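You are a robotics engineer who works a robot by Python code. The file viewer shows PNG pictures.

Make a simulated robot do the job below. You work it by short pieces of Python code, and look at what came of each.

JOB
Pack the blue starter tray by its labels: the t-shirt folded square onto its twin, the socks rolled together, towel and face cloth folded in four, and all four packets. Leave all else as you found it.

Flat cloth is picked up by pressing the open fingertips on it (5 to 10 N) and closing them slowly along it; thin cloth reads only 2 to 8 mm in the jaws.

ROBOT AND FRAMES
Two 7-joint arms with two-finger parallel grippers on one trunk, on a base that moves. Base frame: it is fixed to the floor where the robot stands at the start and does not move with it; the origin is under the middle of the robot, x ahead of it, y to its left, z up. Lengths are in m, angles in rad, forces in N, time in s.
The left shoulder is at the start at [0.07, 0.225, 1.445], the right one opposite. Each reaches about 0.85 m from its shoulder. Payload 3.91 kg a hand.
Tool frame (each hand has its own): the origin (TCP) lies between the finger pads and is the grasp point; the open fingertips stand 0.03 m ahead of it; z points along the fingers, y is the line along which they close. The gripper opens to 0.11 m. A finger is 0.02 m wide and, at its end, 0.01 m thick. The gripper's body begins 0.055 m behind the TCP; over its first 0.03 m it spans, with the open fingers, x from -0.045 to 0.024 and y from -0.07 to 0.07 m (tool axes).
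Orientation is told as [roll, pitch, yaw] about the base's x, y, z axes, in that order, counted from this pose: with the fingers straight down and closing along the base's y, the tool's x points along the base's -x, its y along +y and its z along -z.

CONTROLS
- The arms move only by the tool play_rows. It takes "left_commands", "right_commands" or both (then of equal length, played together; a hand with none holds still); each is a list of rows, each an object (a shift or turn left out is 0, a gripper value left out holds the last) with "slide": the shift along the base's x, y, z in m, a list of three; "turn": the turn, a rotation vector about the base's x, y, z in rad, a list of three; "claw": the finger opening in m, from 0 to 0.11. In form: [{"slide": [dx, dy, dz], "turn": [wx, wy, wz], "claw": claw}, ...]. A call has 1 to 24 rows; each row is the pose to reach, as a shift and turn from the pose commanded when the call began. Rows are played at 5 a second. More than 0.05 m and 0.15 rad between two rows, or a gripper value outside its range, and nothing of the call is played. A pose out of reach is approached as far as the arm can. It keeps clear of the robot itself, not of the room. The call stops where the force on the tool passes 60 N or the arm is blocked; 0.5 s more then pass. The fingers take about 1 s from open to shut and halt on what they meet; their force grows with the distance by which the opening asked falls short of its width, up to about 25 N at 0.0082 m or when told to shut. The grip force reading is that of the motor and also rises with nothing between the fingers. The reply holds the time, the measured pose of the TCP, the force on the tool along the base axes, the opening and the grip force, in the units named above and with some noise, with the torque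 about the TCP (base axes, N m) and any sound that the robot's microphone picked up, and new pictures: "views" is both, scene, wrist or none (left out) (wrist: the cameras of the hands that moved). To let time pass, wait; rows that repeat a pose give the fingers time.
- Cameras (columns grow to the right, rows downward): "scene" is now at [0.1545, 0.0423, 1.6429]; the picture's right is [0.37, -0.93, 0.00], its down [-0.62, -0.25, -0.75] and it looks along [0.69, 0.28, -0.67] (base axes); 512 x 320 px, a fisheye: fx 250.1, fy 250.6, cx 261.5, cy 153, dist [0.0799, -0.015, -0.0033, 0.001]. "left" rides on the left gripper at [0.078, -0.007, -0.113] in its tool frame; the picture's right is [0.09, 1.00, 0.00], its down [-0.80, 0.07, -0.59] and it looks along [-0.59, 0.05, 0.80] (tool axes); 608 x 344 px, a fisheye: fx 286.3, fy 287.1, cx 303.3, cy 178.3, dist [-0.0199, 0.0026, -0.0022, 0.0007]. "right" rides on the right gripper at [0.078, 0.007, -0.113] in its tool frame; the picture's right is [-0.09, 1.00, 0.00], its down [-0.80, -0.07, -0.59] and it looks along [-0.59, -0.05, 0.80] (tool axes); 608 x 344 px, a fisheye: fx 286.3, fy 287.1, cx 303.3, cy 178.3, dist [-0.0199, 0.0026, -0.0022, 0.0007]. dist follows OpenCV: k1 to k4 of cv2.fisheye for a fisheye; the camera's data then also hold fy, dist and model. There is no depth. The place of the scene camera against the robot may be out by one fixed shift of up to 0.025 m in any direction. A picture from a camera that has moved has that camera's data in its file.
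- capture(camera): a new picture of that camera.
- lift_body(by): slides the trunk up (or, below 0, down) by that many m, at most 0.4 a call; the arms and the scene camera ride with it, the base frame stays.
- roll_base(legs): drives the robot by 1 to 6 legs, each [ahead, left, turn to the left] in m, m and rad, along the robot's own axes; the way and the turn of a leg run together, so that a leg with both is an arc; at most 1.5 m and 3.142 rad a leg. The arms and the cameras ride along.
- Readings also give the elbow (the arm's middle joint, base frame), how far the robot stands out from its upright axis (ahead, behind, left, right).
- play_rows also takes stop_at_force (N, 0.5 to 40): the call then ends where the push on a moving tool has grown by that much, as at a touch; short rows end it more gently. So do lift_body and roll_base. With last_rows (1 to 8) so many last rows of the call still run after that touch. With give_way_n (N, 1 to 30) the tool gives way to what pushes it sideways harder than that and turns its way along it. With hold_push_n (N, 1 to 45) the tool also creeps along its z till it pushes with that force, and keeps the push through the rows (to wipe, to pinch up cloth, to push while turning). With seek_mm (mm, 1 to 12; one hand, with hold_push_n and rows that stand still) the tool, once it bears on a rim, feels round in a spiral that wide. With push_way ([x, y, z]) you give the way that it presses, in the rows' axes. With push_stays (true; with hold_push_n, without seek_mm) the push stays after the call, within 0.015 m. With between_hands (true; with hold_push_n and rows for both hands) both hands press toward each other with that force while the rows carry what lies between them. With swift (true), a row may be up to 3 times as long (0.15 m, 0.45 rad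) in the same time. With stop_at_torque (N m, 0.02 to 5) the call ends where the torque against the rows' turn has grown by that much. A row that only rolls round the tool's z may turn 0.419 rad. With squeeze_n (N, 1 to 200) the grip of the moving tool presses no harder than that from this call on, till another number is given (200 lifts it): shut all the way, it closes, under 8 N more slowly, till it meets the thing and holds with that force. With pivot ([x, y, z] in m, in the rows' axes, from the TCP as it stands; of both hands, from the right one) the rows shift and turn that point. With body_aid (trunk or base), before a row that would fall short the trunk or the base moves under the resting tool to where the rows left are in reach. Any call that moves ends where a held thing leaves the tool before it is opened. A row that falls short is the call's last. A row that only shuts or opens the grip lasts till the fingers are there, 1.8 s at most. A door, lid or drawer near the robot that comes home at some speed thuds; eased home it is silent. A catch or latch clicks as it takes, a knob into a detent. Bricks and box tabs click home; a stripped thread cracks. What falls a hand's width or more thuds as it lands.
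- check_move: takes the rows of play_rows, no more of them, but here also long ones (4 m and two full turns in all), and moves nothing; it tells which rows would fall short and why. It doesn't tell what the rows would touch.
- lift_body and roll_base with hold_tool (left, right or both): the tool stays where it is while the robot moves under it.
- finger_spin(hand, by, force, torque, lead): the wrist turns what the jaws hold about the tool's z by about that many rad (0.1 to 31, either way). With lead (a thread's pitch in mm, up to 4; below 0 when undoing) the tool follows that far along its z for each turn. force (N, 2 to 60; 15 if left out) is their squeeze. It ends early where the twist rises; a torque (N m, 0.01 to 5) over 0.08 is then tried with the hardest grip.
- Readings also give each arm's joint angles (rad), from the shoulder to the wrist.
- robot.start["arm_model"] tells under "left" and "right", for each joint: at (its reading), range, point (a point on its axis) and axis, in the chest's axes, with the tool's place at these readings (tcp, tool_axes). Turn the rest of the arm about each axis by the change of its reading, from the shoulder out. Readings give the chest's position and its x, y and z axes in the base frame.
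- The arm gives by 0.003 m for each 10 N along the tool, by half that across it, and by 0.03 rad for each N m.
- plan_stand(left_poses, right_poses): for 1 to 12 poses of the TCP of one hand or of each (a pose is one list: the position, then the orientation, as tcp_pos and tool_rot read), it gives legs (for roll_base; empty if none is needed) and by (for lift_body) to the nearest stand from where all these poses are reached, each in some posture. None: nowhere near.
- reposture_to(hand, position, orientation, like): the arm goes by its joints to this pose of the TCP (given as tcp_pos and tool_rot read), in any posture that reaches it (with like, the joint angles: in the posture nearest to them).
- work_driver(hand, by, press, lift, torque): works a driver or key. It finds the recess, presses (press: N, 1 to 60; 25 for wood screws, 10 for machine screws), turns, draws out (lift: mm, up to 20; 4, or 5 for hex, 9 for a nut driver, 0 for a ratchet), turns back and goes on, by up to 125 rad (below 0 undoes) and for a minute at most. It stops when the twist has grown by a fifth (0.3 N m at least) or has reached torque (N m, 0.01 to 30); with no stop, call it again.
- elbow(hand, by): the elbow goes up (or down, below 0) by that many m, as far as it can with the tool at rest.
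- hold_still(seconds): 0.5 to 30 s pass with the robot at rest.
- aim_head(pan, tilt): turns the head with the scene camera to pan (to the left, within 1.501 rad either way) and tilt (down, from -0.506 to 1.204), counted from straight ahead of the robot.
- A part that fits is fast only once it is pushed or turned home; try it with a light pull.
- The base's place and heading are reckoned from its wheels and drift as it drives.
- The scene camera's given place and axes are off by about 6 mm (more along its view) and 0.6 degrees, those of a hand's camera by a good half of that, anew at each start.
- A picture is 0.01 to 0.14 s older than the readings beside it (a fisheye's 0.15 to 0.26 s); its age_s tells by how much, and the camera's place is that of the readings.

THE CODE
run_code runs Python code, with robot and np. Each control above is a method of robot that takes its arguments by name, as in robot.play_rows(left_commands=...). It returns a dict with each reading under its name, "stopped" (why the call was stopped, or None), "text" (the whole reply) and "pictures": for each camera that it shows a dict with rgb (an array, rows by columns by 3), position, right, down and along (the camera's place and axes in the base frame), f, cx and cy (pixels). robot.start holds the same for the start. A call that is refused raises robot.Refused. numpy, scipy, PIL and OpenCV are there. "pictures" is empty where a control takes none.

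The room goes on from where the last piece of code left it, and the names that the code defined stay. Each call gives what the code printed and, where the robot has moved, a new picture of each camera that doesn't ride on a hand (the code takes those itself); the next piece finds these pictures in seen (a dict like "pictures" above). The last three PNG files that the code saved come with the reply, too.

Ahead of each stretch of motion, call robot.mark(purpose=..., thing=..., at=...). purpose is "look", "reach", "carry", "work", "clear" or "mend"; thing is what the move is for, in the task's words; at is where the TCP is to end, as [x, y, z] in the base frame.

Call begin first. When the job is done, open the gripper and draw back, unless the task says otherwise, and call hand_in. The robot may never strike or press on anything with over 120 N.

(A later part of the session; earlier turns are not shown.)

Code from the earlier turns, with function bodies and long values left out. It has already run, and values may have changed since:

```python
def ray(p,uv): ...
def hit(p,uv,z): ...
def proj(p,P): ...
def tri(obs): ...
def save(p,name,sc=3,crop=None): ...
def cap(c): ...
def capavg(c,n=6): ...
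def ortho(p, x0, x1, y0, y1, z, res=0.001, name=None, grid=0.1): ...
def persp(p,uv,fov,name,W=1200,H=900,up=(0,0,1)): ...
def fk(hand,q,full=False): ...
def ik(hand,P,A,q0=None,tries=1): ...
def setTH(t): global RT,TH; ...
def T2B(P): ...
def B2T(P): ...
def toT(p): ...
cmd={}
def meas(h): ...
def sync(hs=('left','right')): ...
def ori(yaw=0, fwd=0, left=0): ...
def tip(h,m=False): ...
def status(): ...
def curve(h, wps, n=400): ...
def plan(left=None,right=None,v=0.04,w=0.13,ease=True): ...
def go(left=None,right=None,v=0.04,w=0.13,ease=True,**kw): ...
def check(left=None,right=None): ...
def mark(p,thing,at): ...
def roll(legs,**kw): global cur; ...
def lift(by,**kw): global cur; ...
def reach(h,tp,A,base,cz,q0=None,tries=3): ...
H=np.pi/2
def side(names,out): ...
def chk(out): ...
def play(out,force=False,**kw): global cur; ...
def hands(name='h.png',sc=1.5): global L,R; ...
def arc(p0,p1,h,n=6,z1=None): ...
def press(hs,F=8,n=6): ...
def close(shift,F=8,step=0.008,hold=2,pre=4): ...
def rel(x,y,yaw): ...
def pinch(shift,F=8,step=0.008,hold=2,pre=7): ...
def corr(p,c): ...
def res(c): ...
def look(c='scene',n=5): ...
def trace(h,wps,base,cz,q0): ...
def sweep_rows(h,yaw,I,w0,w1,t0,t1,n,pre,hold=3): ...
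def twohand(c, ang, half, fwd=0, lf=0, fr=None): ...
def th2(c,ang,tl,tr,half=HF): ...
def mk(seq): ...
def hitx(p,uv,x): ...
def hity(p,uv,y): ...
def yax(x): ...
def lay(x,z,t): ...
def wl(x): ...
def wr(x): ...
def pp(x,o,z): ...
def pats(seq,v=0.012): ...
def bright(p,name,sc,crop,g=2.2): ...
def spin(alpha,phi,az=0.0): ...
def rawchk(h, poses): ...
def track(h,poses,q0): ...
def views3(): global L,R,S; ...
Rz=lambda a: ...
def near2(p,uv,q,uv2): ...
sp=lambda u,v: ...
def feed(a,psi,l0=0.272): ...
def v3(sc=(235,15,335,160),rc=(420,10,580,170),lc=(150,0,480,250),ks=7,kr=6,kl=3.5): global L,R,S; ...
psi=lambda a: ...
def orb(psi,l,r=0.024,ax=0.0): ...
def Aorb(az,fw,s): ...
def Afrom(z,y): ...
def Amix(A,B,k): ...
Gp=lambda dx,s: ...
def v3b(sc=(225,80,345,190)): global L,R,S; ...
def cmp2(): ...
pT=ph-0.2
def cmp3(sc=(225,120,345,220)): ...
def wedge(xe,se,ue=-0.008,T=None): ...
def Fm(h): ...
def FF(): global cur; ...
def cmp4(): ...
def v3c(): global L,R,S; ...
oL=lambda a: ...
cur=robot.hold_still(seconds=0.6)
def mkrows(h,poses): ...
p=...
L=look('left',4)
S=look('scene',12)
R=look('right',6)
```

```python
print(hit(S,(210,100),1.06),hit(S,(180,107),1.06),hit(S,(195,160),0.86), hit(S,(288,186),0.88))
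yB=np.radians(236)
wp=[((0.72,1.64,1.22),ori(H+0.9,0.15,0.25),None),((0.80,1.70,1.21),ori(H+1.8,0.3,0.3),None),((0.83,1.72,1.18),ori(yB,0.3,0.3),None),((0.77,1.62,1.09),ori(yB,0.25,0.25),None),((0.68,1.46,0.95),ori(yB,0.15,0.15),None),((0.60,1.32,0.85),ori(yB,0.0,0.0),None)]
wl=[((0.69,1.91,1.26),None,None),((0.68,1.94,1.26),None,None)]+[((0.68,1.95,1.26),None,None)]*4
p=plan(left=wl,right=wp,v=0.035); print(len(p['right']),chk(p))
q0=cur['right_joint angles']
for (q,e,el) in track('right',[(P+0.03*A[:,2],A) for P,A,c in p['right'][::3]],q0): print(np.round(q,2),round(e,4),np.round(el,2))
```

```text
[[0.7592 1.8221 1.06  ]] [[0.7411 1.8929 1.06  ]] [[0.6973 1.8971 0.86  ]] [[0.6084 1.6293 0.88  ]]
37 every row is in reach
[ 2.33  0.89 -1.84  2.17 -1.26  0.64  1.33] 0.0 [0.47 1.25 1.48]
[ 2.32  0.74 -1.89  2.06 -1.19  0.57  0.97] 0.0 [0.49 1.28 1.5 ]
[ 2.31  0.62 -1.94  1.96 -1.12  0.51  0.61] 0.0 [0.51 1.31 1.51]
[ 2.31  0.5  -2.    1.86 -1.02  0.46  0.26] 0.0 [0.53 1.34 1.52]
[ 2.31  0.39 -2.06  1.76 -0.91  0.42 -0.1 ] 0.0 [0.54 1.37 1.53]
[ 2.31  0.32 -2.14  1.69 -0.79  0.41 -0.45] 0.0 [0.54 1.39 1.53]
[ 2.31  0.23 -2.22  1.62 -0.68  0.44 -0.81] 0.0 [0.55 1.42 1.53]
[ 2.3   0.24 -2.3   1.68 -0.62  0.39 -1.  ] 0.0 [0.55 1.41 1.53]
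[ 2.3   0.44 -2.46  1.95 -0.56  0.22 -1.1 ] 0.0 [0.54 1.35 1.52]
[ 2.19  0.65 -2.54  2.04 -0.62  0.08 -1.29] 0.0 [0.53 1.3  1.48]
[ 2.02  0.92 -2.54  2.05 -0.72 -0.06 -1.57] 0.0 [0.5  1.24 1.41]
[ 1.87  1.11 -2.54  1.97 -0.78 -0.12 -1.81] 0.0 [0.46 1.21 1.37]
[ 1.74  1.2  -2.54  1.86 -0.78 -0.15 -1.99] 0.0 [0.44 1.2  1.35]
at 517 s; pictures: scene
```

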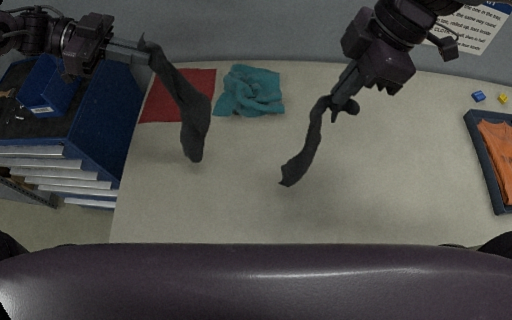

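```python
mark('mend','socks',(0.60,1.32,0.85))
play(p)
status()
R=look('right',4); S=look('scene',10)
bright(S,'s.png',6,(220,80,440,230),2.2); bright(R,'r.png',2,(0,0,608,344),1.7)
```

```text
left tip [0.6797 1.9503 1.2587] z [-0.   -0.9  -0.44] y [ 1.    0.   -0.02] w 0.0043 gf 3.8 F [ 0.4 -0.8  2.3] elb [0.37 2.22 1.34] q [ 1.25  1.49 -0.98  1.8  -1.27  1.06  0.66]
right tip [0.5995 1.3198 0.848 ] z [ 0. -0. -1.] y [ 0.83 -0.56  0.  ] w 0.0031 gf 5.5 F [-1.9  0.2  0.5] elb [0.41 1.19 1.32] q [ 1.47  1.31 -2.18  1.86 -0.88 -0.22 -2.07]
base [0.257 1.7  ] -0.008 chest z 1.3434 t 526.8 stopped None
EXTRA ["left joints allow a turn about the tool's z of: [3.665, -2.269]", "right joints allow a turn about the tool's z of: [5.061, -0.873]"]
at 527 s; pictures: scene, s.png, r.png
```

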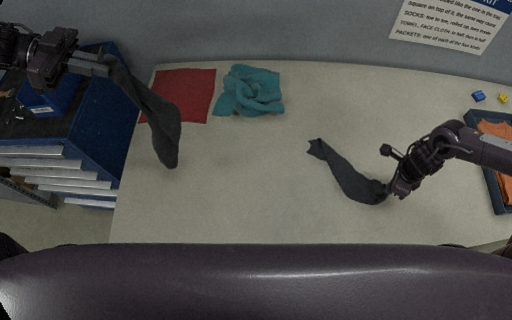

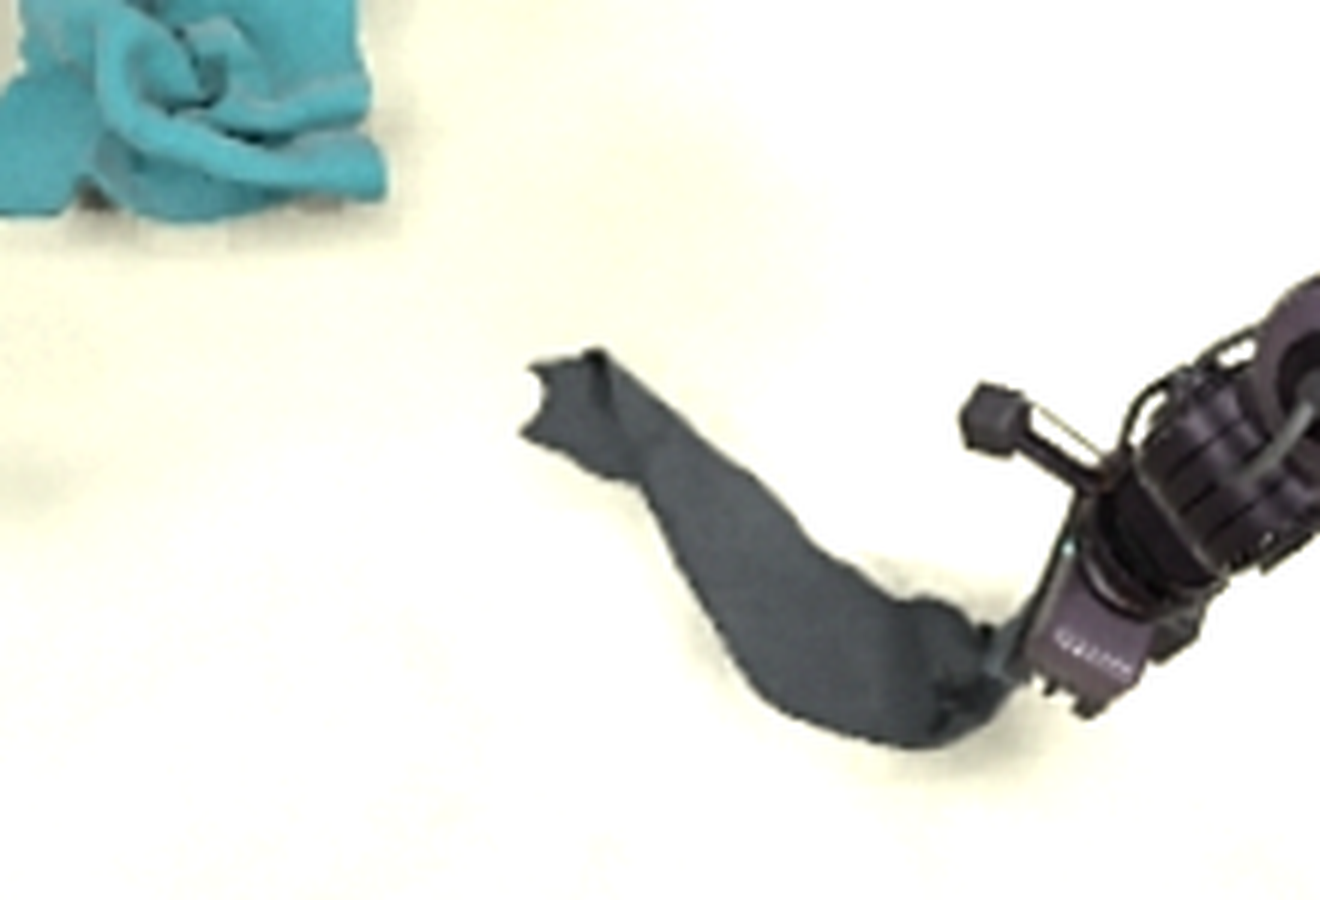

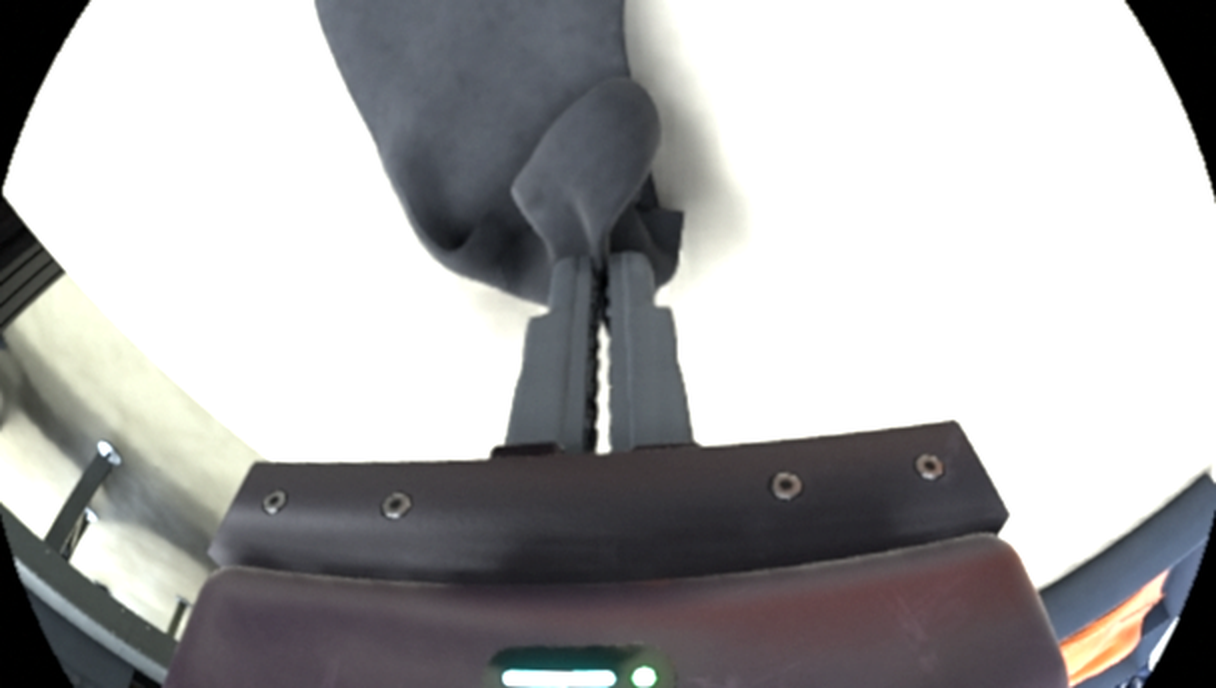

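```python
def lean(yaw,ang,head):
    # fingers tilted by ang toward compass heading 'head' (rad, table frame)
    return ori(yaw,ang*np.cos(head),ang*np.sin(head))
yB2=np.radians(255)
A1=lean(yB2,1.0,np.radians(75))
p=plan(right=[((0.59,1.295,0.872),lean(np.radians(248),0.6,np.radians(68)),None),((0.585,1.262,0.862),A1,None)],v=0.03); print(chk(p))
mark('mend','socks',(0.585,1.262,0.862))
play(p)
status()
R=look('right',4); S=look('scene',10)
bright(S,'s.png',6,(240,90,460,230),2.2); bright(R,'r.png',2,(0,0,608,344),1.7)
```

```text
every row is in reach
left tip [0.6799 1.9487 1.2595] z [-0.   -0.9  -0.44] y [ 1.    0.01 -0.02] w 0.0043 gf 4.3 F [ 1.2  1.3 -0.4] elb [0.37 2.22 1.34] q [ 1.25  1.49 -0.98  1.8  -1.27  1.06  0.66]
right tip [0.5835 1.261  0.8599] z [ 0.22  0.81 -0.54] y [ 0.97 -0.26  0.  ] w 0.0031 gf 5.1 F [-0.3 -0.5  0.7] elb [0.38 1.18 1.29] q [ 0.93  1.36 -2.14  1.16  0.25  1.17 -2.4 ]
base [0.257 1.7  ] -0.008 chest z 1.3434 t 529.9 stopped None
EXTRA ["right joints allow a turn about the tool's z of: [6.283, -1.571]"]
at 530 s; pictures: scene, s.png, r.png
```

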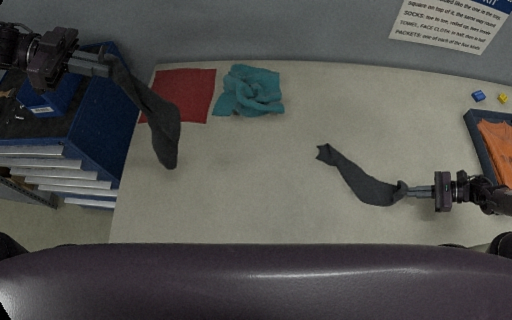

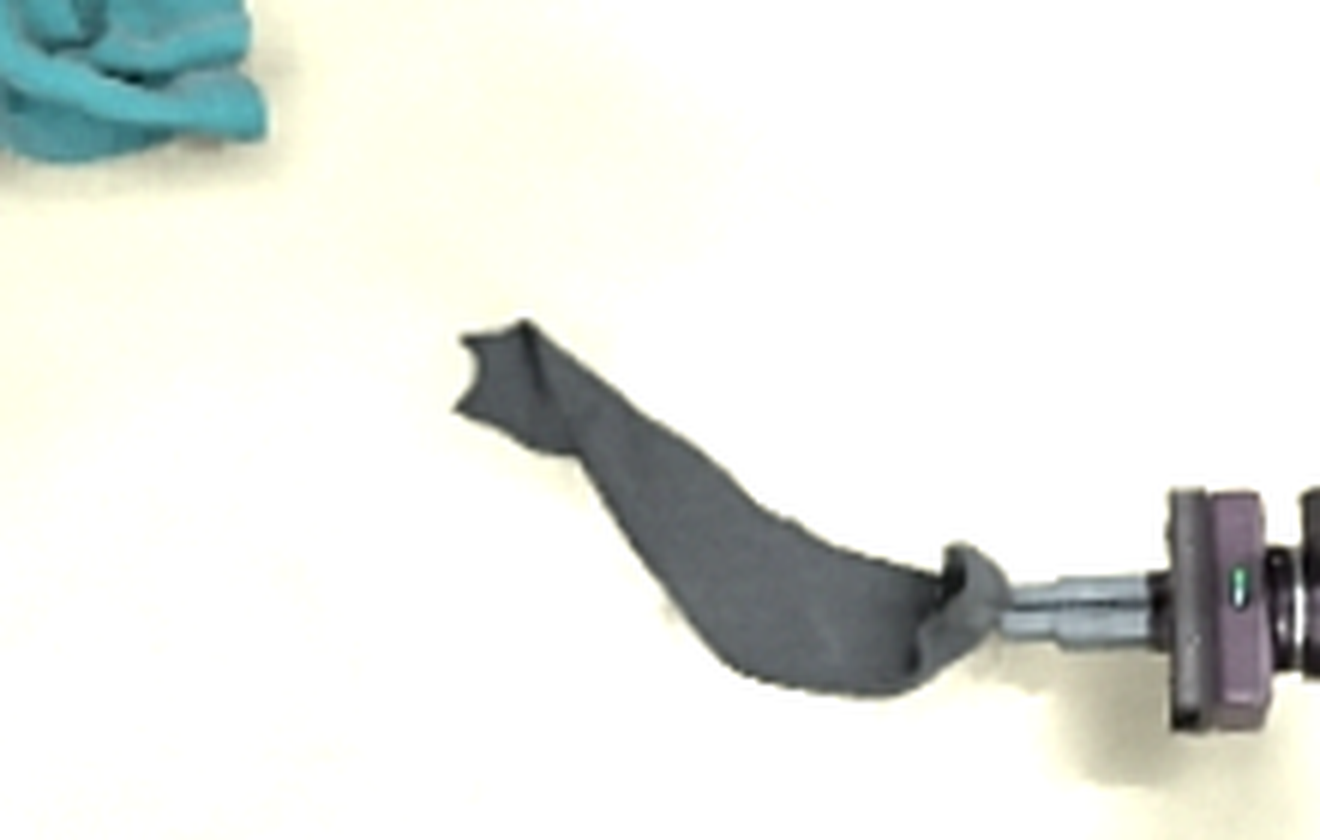

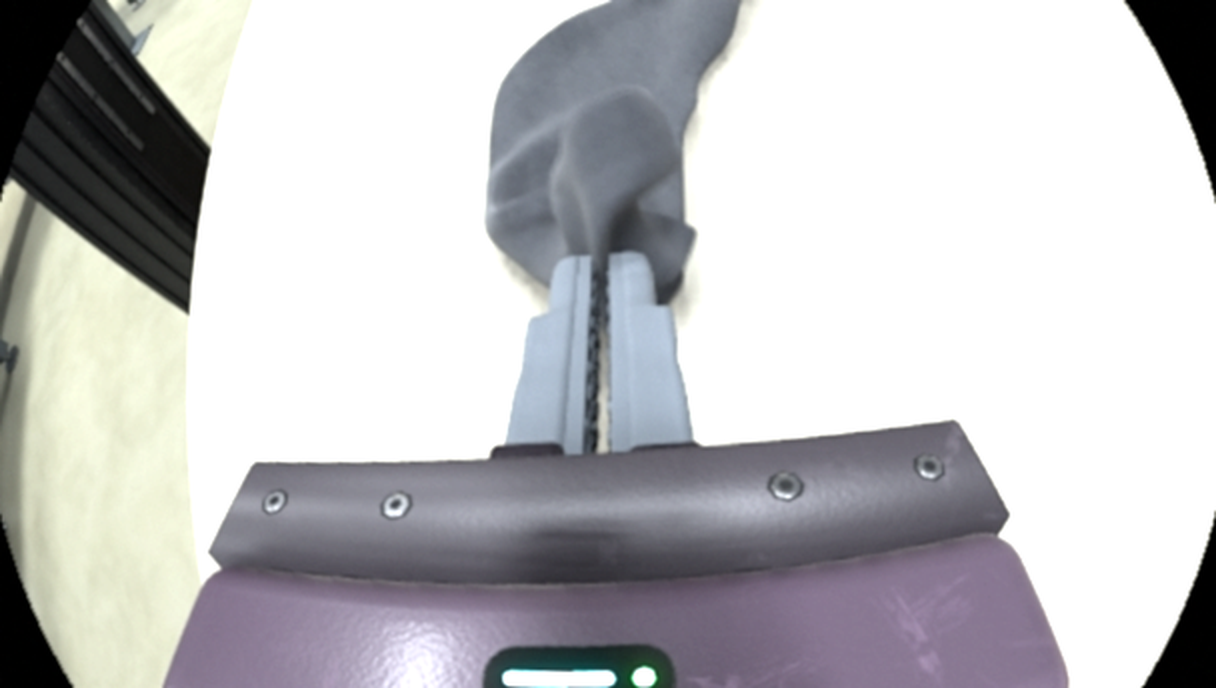

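```python
mark('clear','socks',(0.62,1.22,0.98))
go(right=[((0.585,1.258,0.862),None,0.03),((0.58,1.225,0.885),None,0.04),((0.62,1.22,0.98),lean(np.radians(200),0.55,np.radians(75)),0.04)],v=0.035,squeeze_n=200)
status()
R=look('right',4); S=look('scene',12)
bright(R,'r.png',2,(0,0,608,344),1.7)
q=dict(S); q['rgb']=np.clip(S['rgb']*2.2,0,255).astype(np.uint8)
_=ortho(q,0.48,0.88,1.15,1.65,0.826,0.0005,'o.png',0.05)
```

```text
left tip [0.6798 1.9488 1.2595] z [-0.   -0.9  -0.44] y [ 1.    0.01 -0.02] w 0.0043 gf 3.5 F [-0.6  0.5  1.8] elb [0.37 2.22 1.34] q [ 1.25  1.49 -0.98  1.8  -1.27  1.06  0.66]
right tip [0.6194 1.2188 0.9782] z [ 0.14  0.51 -0.85] y [ 0.37 -0.82 -0.43] w 0.0398 gf 0.1 F [-1.5 -2.   0.4] elb [0.32 1.17 1.34] q [ 1.51  1.64 -1.86  1.49 -1.14  0.58 -2.04]
base [0.257 1.7  ] -0.008 chest z 1.3449 t 533.7 stopped None
EXTRA ["right joints allow a turn about the tool's z of: [5.061, -0.873]"]
at 534 s; pictures: scene, r.png, o.png
```

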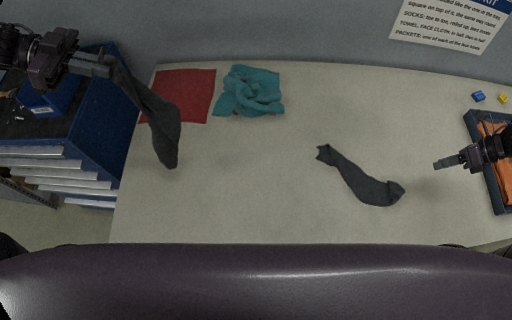

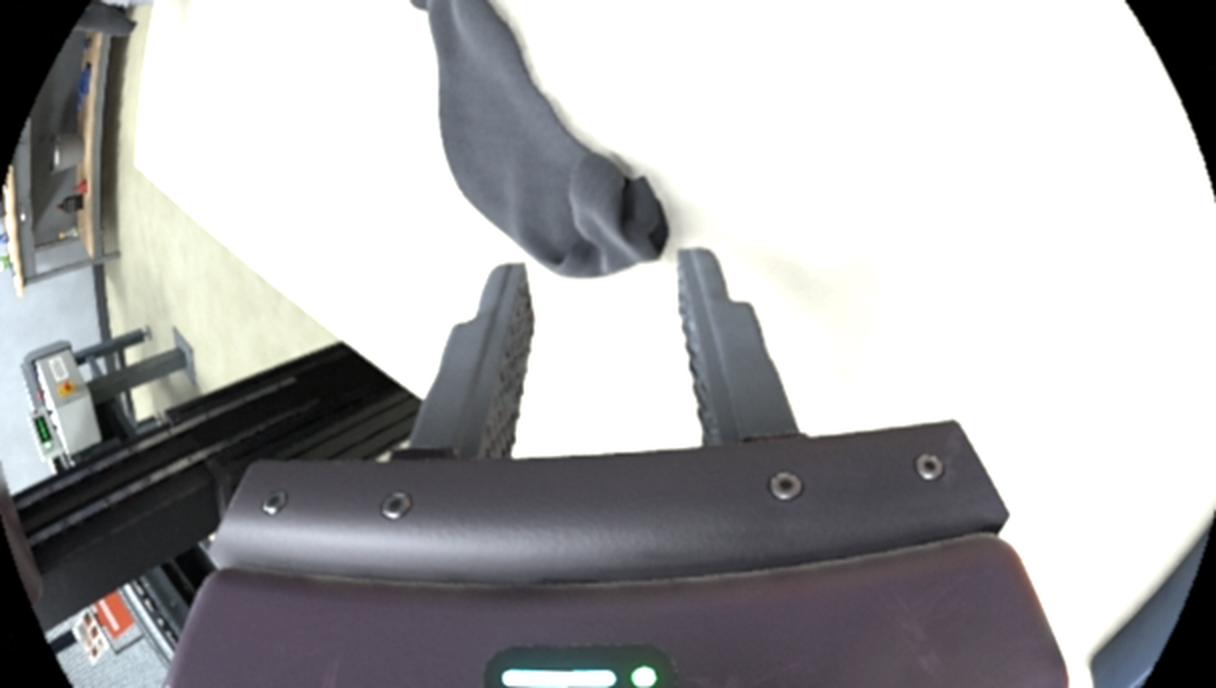

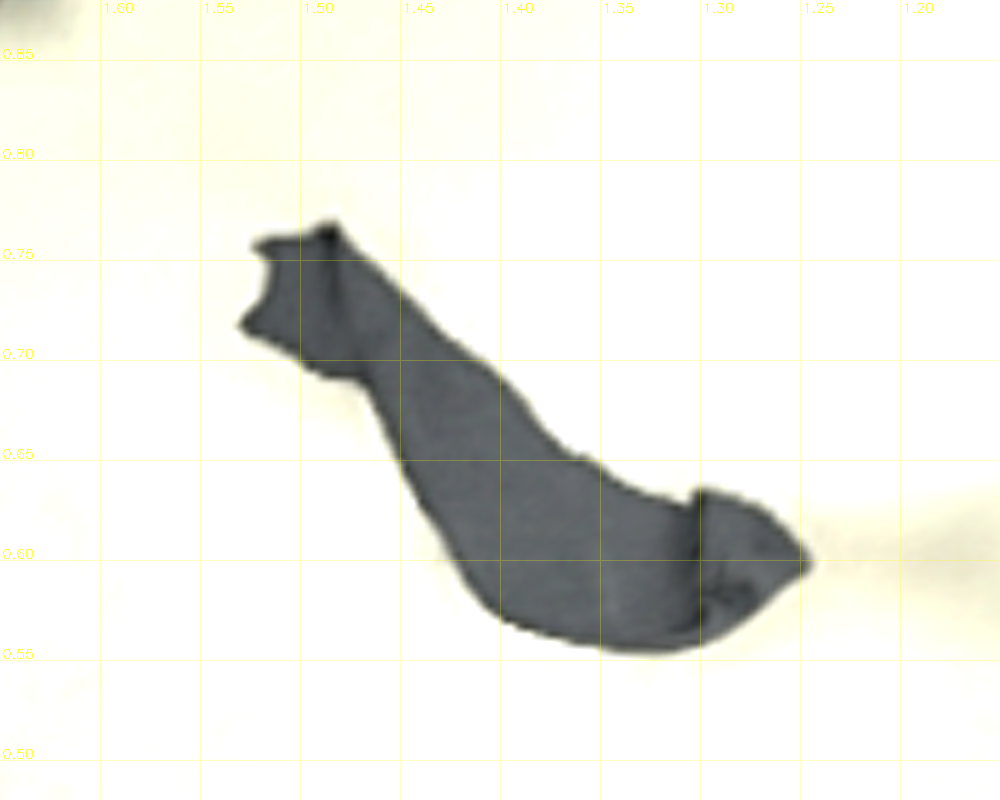

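```python
mark('mend','socks',(0.597,1.375,0.86))
go(right=[((0.61,1.32,0.96),ori(np.radians(140),0,0.25),0.035),((0.597,1.378,0.895),ori(H,0,0.05),0.03)],v=0.04)
status()
R=look('right',4); S=look('scene',12)
bright(R,'r.png',2,(0,0,608,344),1.7); bright(S,'s.png',8,(290,120,440,220),2.4)
```

```text
left tip [0.6802 1.9498 1.2592] z [-0.   -0.9  -0.44] y [ 1.    0.01 -0.02] w 0.0043 gf 4.0 F [-1.9  0.2  0.6] elb [0.37 2.22 1.34] q [ 1.25  1.49 -0.98  1.8  -1.27  1.06  0.66]
right tip [0.5962 1.3777 0.8929] z [-0.    0.05 -1.  ] y [-1. -0.  0.] w 0.03 gf 0.2 F [-0.7  1.1  1.8] elb [0.41 1.19 1.32] q [ 1.38  1.32 -1.94  2.02 -1.05 -0.23  0.62]
base [0.257 1.7  ] -0.008 chest z 1.3448 t 537.6 stopped None
EXTRA ["right joints allow a turn about the tool's z of: [2.269, -3.665]"]
at 538 s; pictures: scene, r.png, s.png
```

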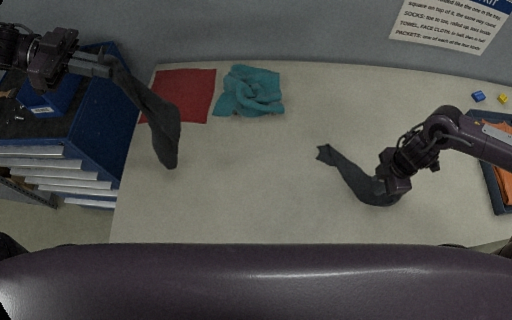

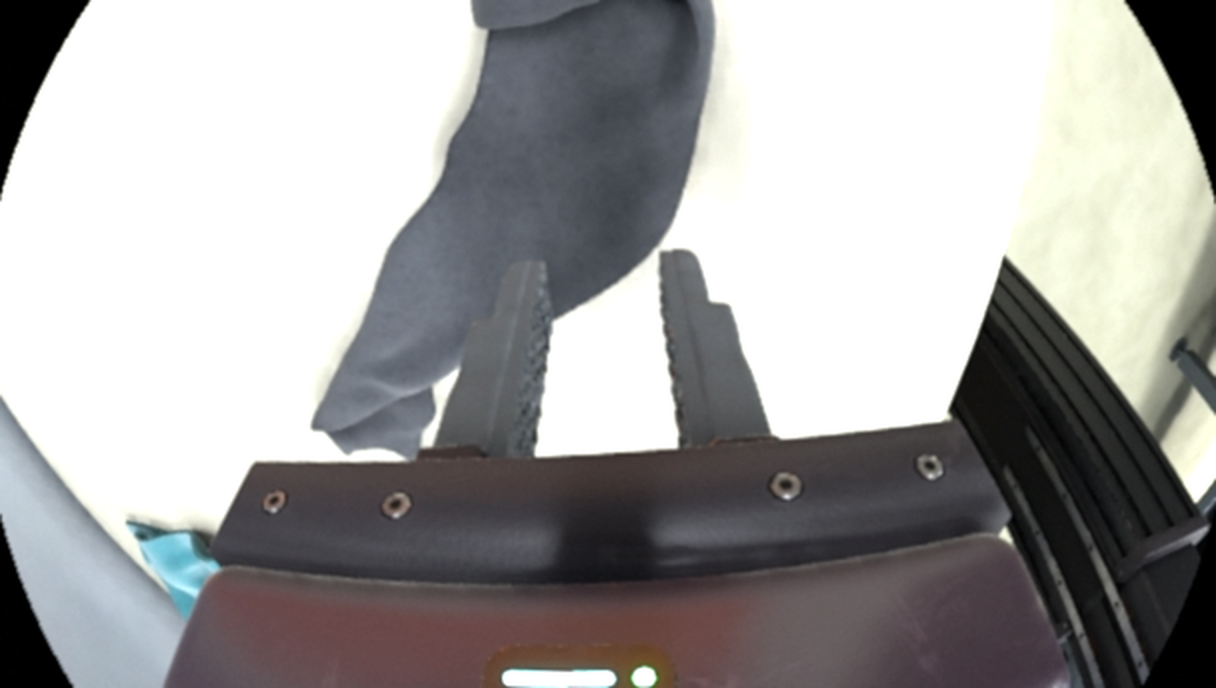

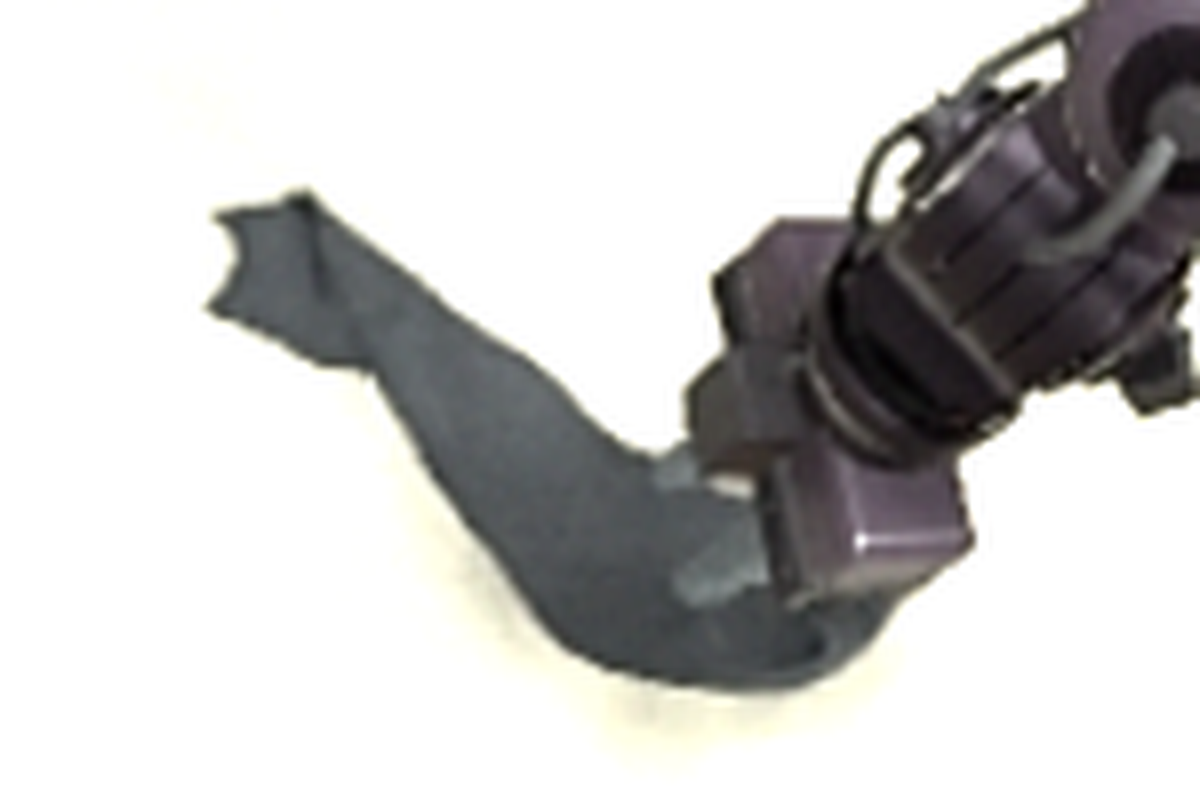

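```python
print(hit(R,(260,12),0.86),hit(R,(350,8),0.84))
mark('mend','socks',(0.585,1.17,0.86))
go(right=[((0.598,1.372,0.838),None,None),((0.596,1.32,0.833),ori(H,0,0.1),None),((0.592,1.26,0.832),ori(H,0,0.35),None),((0.588,1.18,0.832),ori(H,0,0.45),None),((0.60,1.16,0.90),ori(H,0,0.45),None)],v=0.022)
status()
R=look('right',4); S=look('scene',12)
bright(R,'r.png',2,(0,0,608,344),1.7)
q=dict(S); q['rgb']=np.clip(S['rgb']*2.2,0,255).astype(np.uint8)
_=ortho(q,0.48,0.88,1.10,1.60,0.826,0.0005,'o.png',0.05)
```

```text
[[0.615 1.307 0.86 ]] [[0.5599 1.3106 0.84  ]]
left tip [0.6802 1.9489 1.2592] z [-0.   -0.9  -0.44] y [ 1.    0.   -0.02] w 0.0043 gf 3.9 F [-1.5  0.4  0.8] elb [0.37 2.22 1.34] q [ 1.25  1.49 -0.98  1.8  -1.27  1.06  0.66]
right tip [0.5991 1.1593 0.8973] z [-0.    0.43 -0.9 ] y [-1.  0.  0.] w 0.03 gf 0.0 F [-1.2  0.3  0.6] elb [0.39 1.18 1.32] q [ 1.4   1.39 -2.05  1.12 -1.07  0.67 -0.24]
base [0.257 1.7  ] -0.006 chest z 1.3444 t 541.4 stopped None
EXTRA ["right joints allow a turn about the tool's z of: [3.316, -2.793]"]
at 541 s; pictures: scene, r.png, o.png
```

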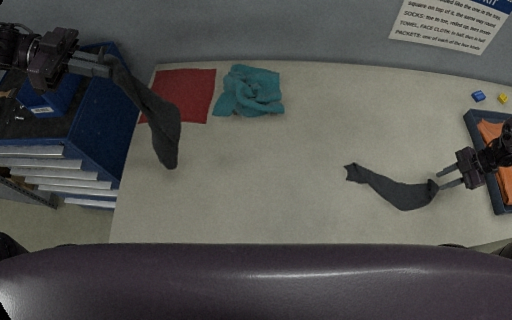

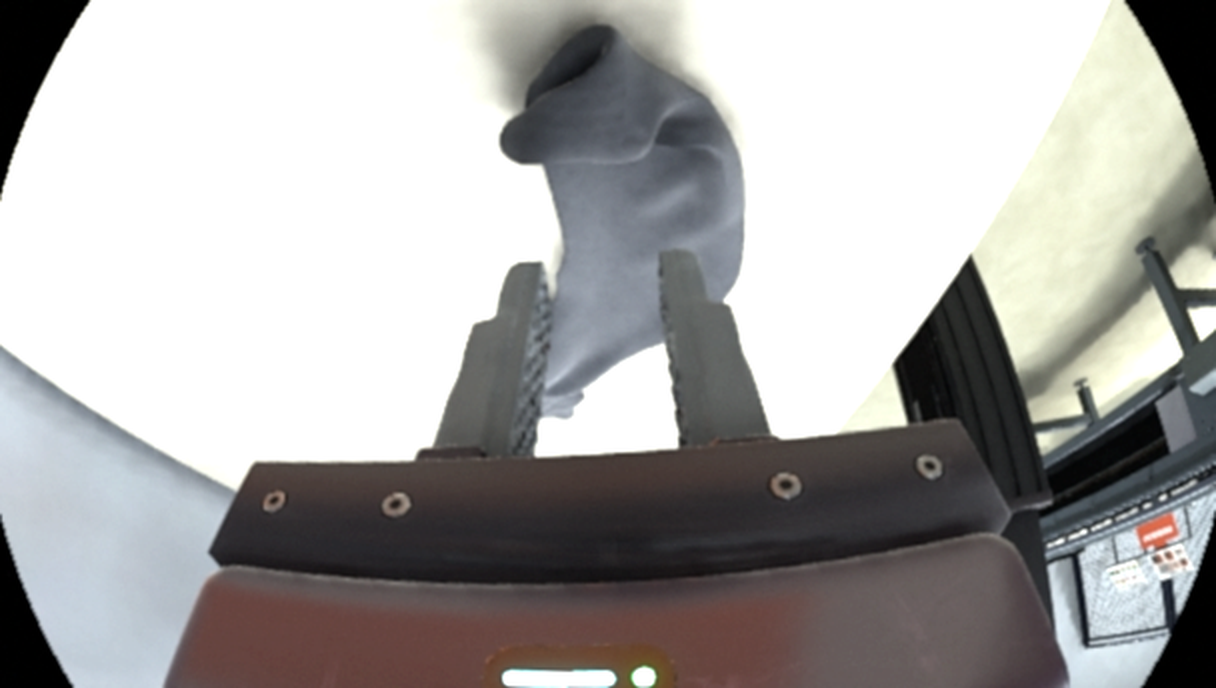

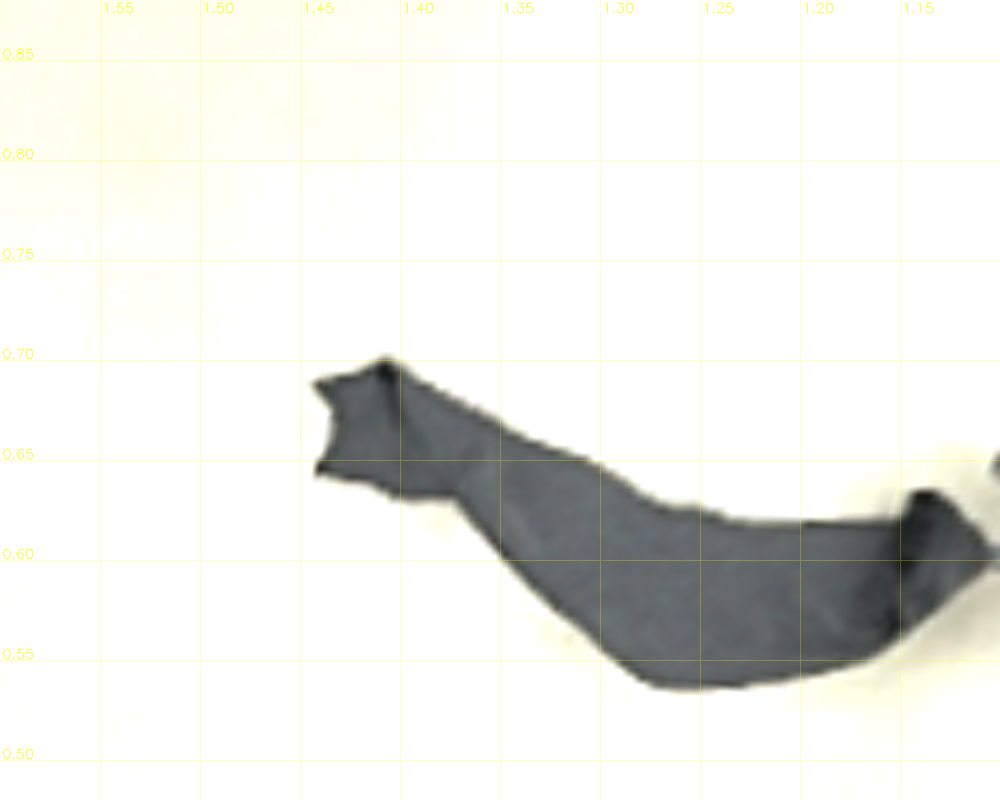

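```python
y0=np.radians(169); y1=np.radians(169+112)
c0=np.array([0.602,1.283]); c1=np.array([0.73,1.38])
p=plan(right=[((0.603,1.23,0.92),ori(np.radians(130),0,0.15),0.06),((c0[0],c0[1],0.865),ori(y0),0.085),((c0[0],c0[1],0.826),ori(y0),0.085)],v=0.04); print(chk(p))
poses=[(P+0.03*A[:,2],A) for P,A,c in p['right'][::2]]+[(np.r_[c0+(c1-c0)*s,0.821],ori(y0+(y1-y0)*s)) for s in np.linspace(0,1,8)]
for (q,e,el) in track('right',poses,cur['right_joint angles']): print(np.round(q,2),round(e,4),np.round(el,2))
```

```text
every row is in reach
[ 1.43  1.41 -2.05  1.18 -1.09  0.61 -0.27] 0.0 [0.38 1.18 1.33]
[ 1.5   1.49 -2.01  1.39 -1.13  0.41 -0.38] 0.0 [0.36 1.17 1.33]
[ 1.53  1.53 -1.99  1.57 -1.13  0.23 -0.48] 0.0 [0.35 1.17 1.34]
[ 1.53  1.55 -1.98  1.71 -1.11  0.08 -0.59] 0.0 [0.34 1.17 1.34]
[ 1.52  1.51 -2.    1.79 -1.09 -0.01 -0.72] 0.0 [0.35 1.17 1.33]
[ 1.48  1.44 -2.04  1.82 -1.03 -0.11 -0.87] 0.0 [0.37 1.18 1.33]
[ 1.4   1.35 -2.1   1.77 -0.9  -0.16 -1.01] 0.0 [0.4  1.18 1.32]
[ 1.34  1.29 -2.12  1.71 -0.81 -0.16 -1.02] 0.0 [0.41 1.19 1.31]
[ 1.37  1.22 -2.14  1.68 -0.82 -0.14 -1.24] 0.0 [0.43 1.2  1.31]
[ 1.4   1.15 -2.16  1.65 -0.83 -0.12 -1.47] 0.0 [0.45 1.21 1.31]
[ 1.42  1.07 -2.19  1.61 -0.82 -0.1  -1.7 ] 0.0 [0.47 1.22 1.31]
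[ 1.45  0.99 -2.23  1.57 -0.82 -0.06 -1.93] 0.0 [0.49 1.23 1.31]
[ 1.48  0.91 -2.27  1.52 -0.8  -0.02 -2.15] 0.0 [0.51 1.24 1.31]
[ 1.51  0.82 -2.32  1.47 -0.78  0.03 -2.38] 0.0 [0.53 1.26 1.32]
[ 1.54  0.72 -2.38  1.42 -0.75  0.09 -2.6 ] 0.0 [0.55 1.28 1.32]
at 541 s; pictures: scene
```

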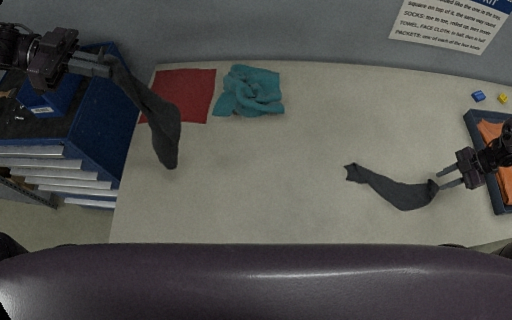

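```python
mark('mend','socks',(c1[0],c1[1],0.822))
play(p)
z0=tip('right')[2]
p2=plan(right=[((c1[0],c1[1],z0),ori(y1),None)],v=0.04,w=0.125)
p2['right']=[(cmd['right'][0],cmd['right'][1],0.085)]*5+p2['right']
print(len(p2['right']))
play(p2,force=True,hold_push_n=5,push_way=[0,0,-1])
status()
mark('clear','socks',(0.70,1.27,1.0))
go(right=[(tip('right')+[0,0,0.04],None,None),((0.70,1.27,1.0),lean(np.radians(270),0.8,H),0.04)],v=0.04)
status()
S=look('scene',12)
q=dict(S); q['rgb']=np.clip(S['rgb']*2.2,0,255).astype(np.uint8)
_=ortho(q,0.48,0.98,1.15,1.65,0.826,0.0005,'o.png',0.05)
```

```text
22
left tip [0.6801 1.9506 1.259 ] z [-0.   -0.9  -0.44] y [ 1.    0.   -0.02] w 0.0043 gf 3.9 F [-2.   2.4 -0.6] elb [0.37 2.22 1.34] q [ 1.25  1.49 -0.98  1.8  -1.27  1.06  0.67]
right tip [0.7294 1.3803 0.8225] z [ 0.  0. -1.] y [0.98 0.19 0.  ] w 0.0846 gf 0.4 F [-2.6 -0.6  4.8] elb [0.54 1.27 1.31] q [ 1.48  0.78 -2.26  1.43 -0.82  0.04 -2.66]
base [0.257 1.7  ] -0.008 chest z 1.3441 t 549.9 stopped None
EXTRA ["right joints allow a turn about the tool's z of: [6.109, -0.524]"]
left tip [0.68   1.949  1.2593] z [-0.   -0.9  -0.44] y [ 1.    0.   -0.02] w 0.0043 gf 3.5 F [ 0.8  3.2 -0.6] elb [0.37 2.22 1.34] q [ 1.25  1.49 -0.97  1.8  -1.27  1.06  0.67]
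right tip [0.6996 1.2689 0.998 ] z [-0.    0.72 -0.7 ] y [ 1.  0. -0.] w 0.0402 gf 0.1 F [-1.2  0.2  1.1] elb [0.45 1.2  1.37] q [ 1.89  1.16 -2.56  1.17 -0.86  1.16 -3.02]
base [0.257 1.7  ] -0.008 chest z 1.3427 t 552.7 stopped None
EXTRA ["right joints allow a turn about the tool's z of: [6.283, 0.0]"]
at 553 s; pictures: scene, o.png
```

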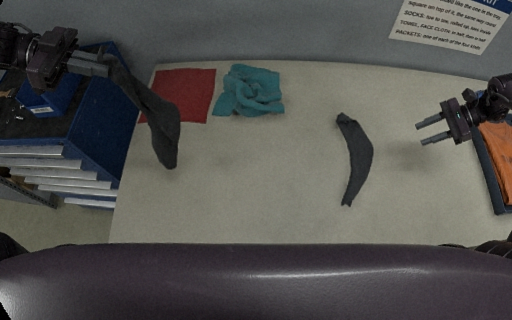

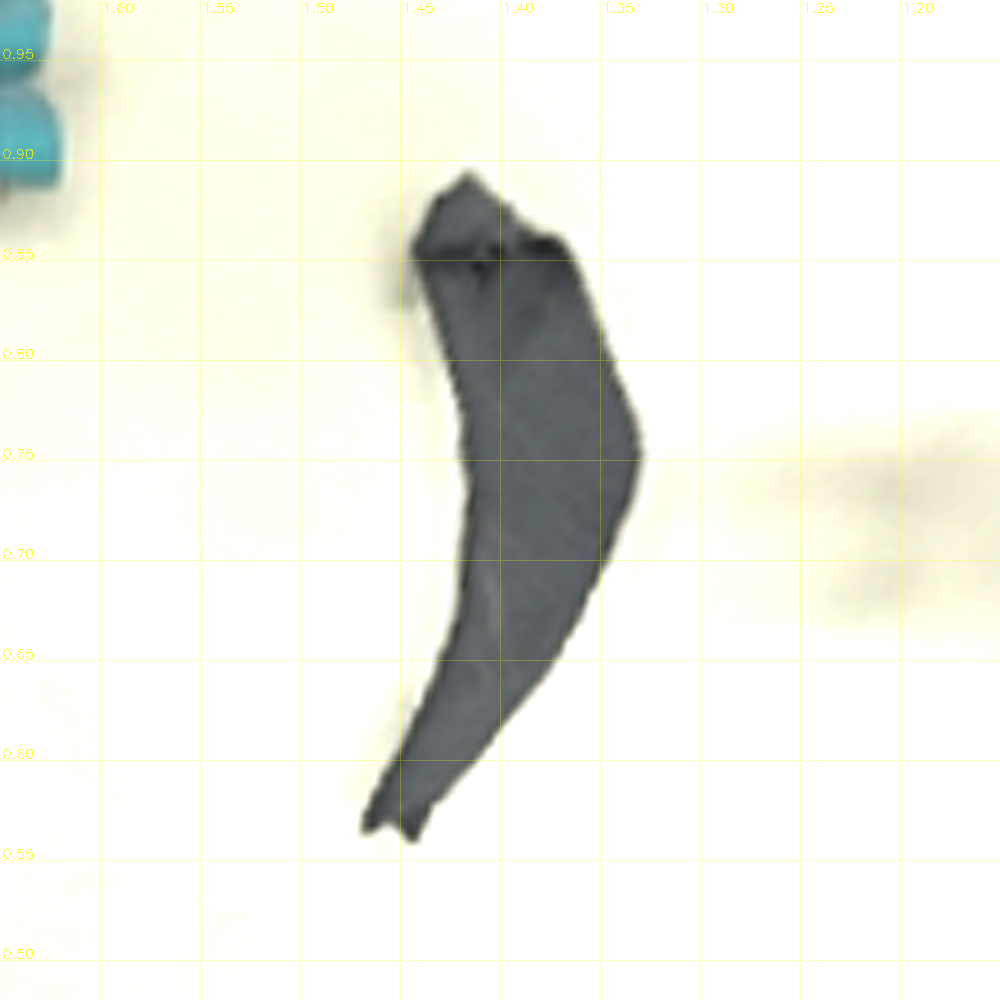

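```python
mark('mend','socks',(0.68,1.67,1.26))
roll([[0.0,-0.28,0.0]])
status()
S=look('scene',12); R=look('right',4)
bright(S,'s.png',4.5,(90,30,390,240),2.0); bright(R,'r.png',2,(0,0,608,344),1.5)
q=dict(S); q['rgb']=np.clip(S['rgb']*2.6,0,255).astype(np.uint8)
_=ortho(q,0.48,0.98,1.2,1.7,0.826,0.0005,'o.png',0.05)
```

```text
left tip [0.6774 1.6701 1.2596] z [-0.   -0.9  -0.44] y [ 1.    0.   -0.02] w 0.0043 gf 4.3 F [0.3 2.4 0.1] elb [0.37 1.94 1.34] q [ 1.25  1.49 -0.97  1.8  -1.27  1.06  0.67]
right tip [0.6963 0.9906 0.9974] z [-0.    0.72 -0.7 ] y [ 1.  0. -0.] w 0.0402 gf 0.0 F [-1.8 -0.8  0.1] elb [0.45 0.92 1.37] q [ 1.89  1.16 -2.55  1.17 -0.86  1.16 -3.01]
base [0.252 1.421] -0.004 chest z 1.3427 t 555.3 stopped None
at 557 s; pictures: scene, s.png, r.png, o.png
```

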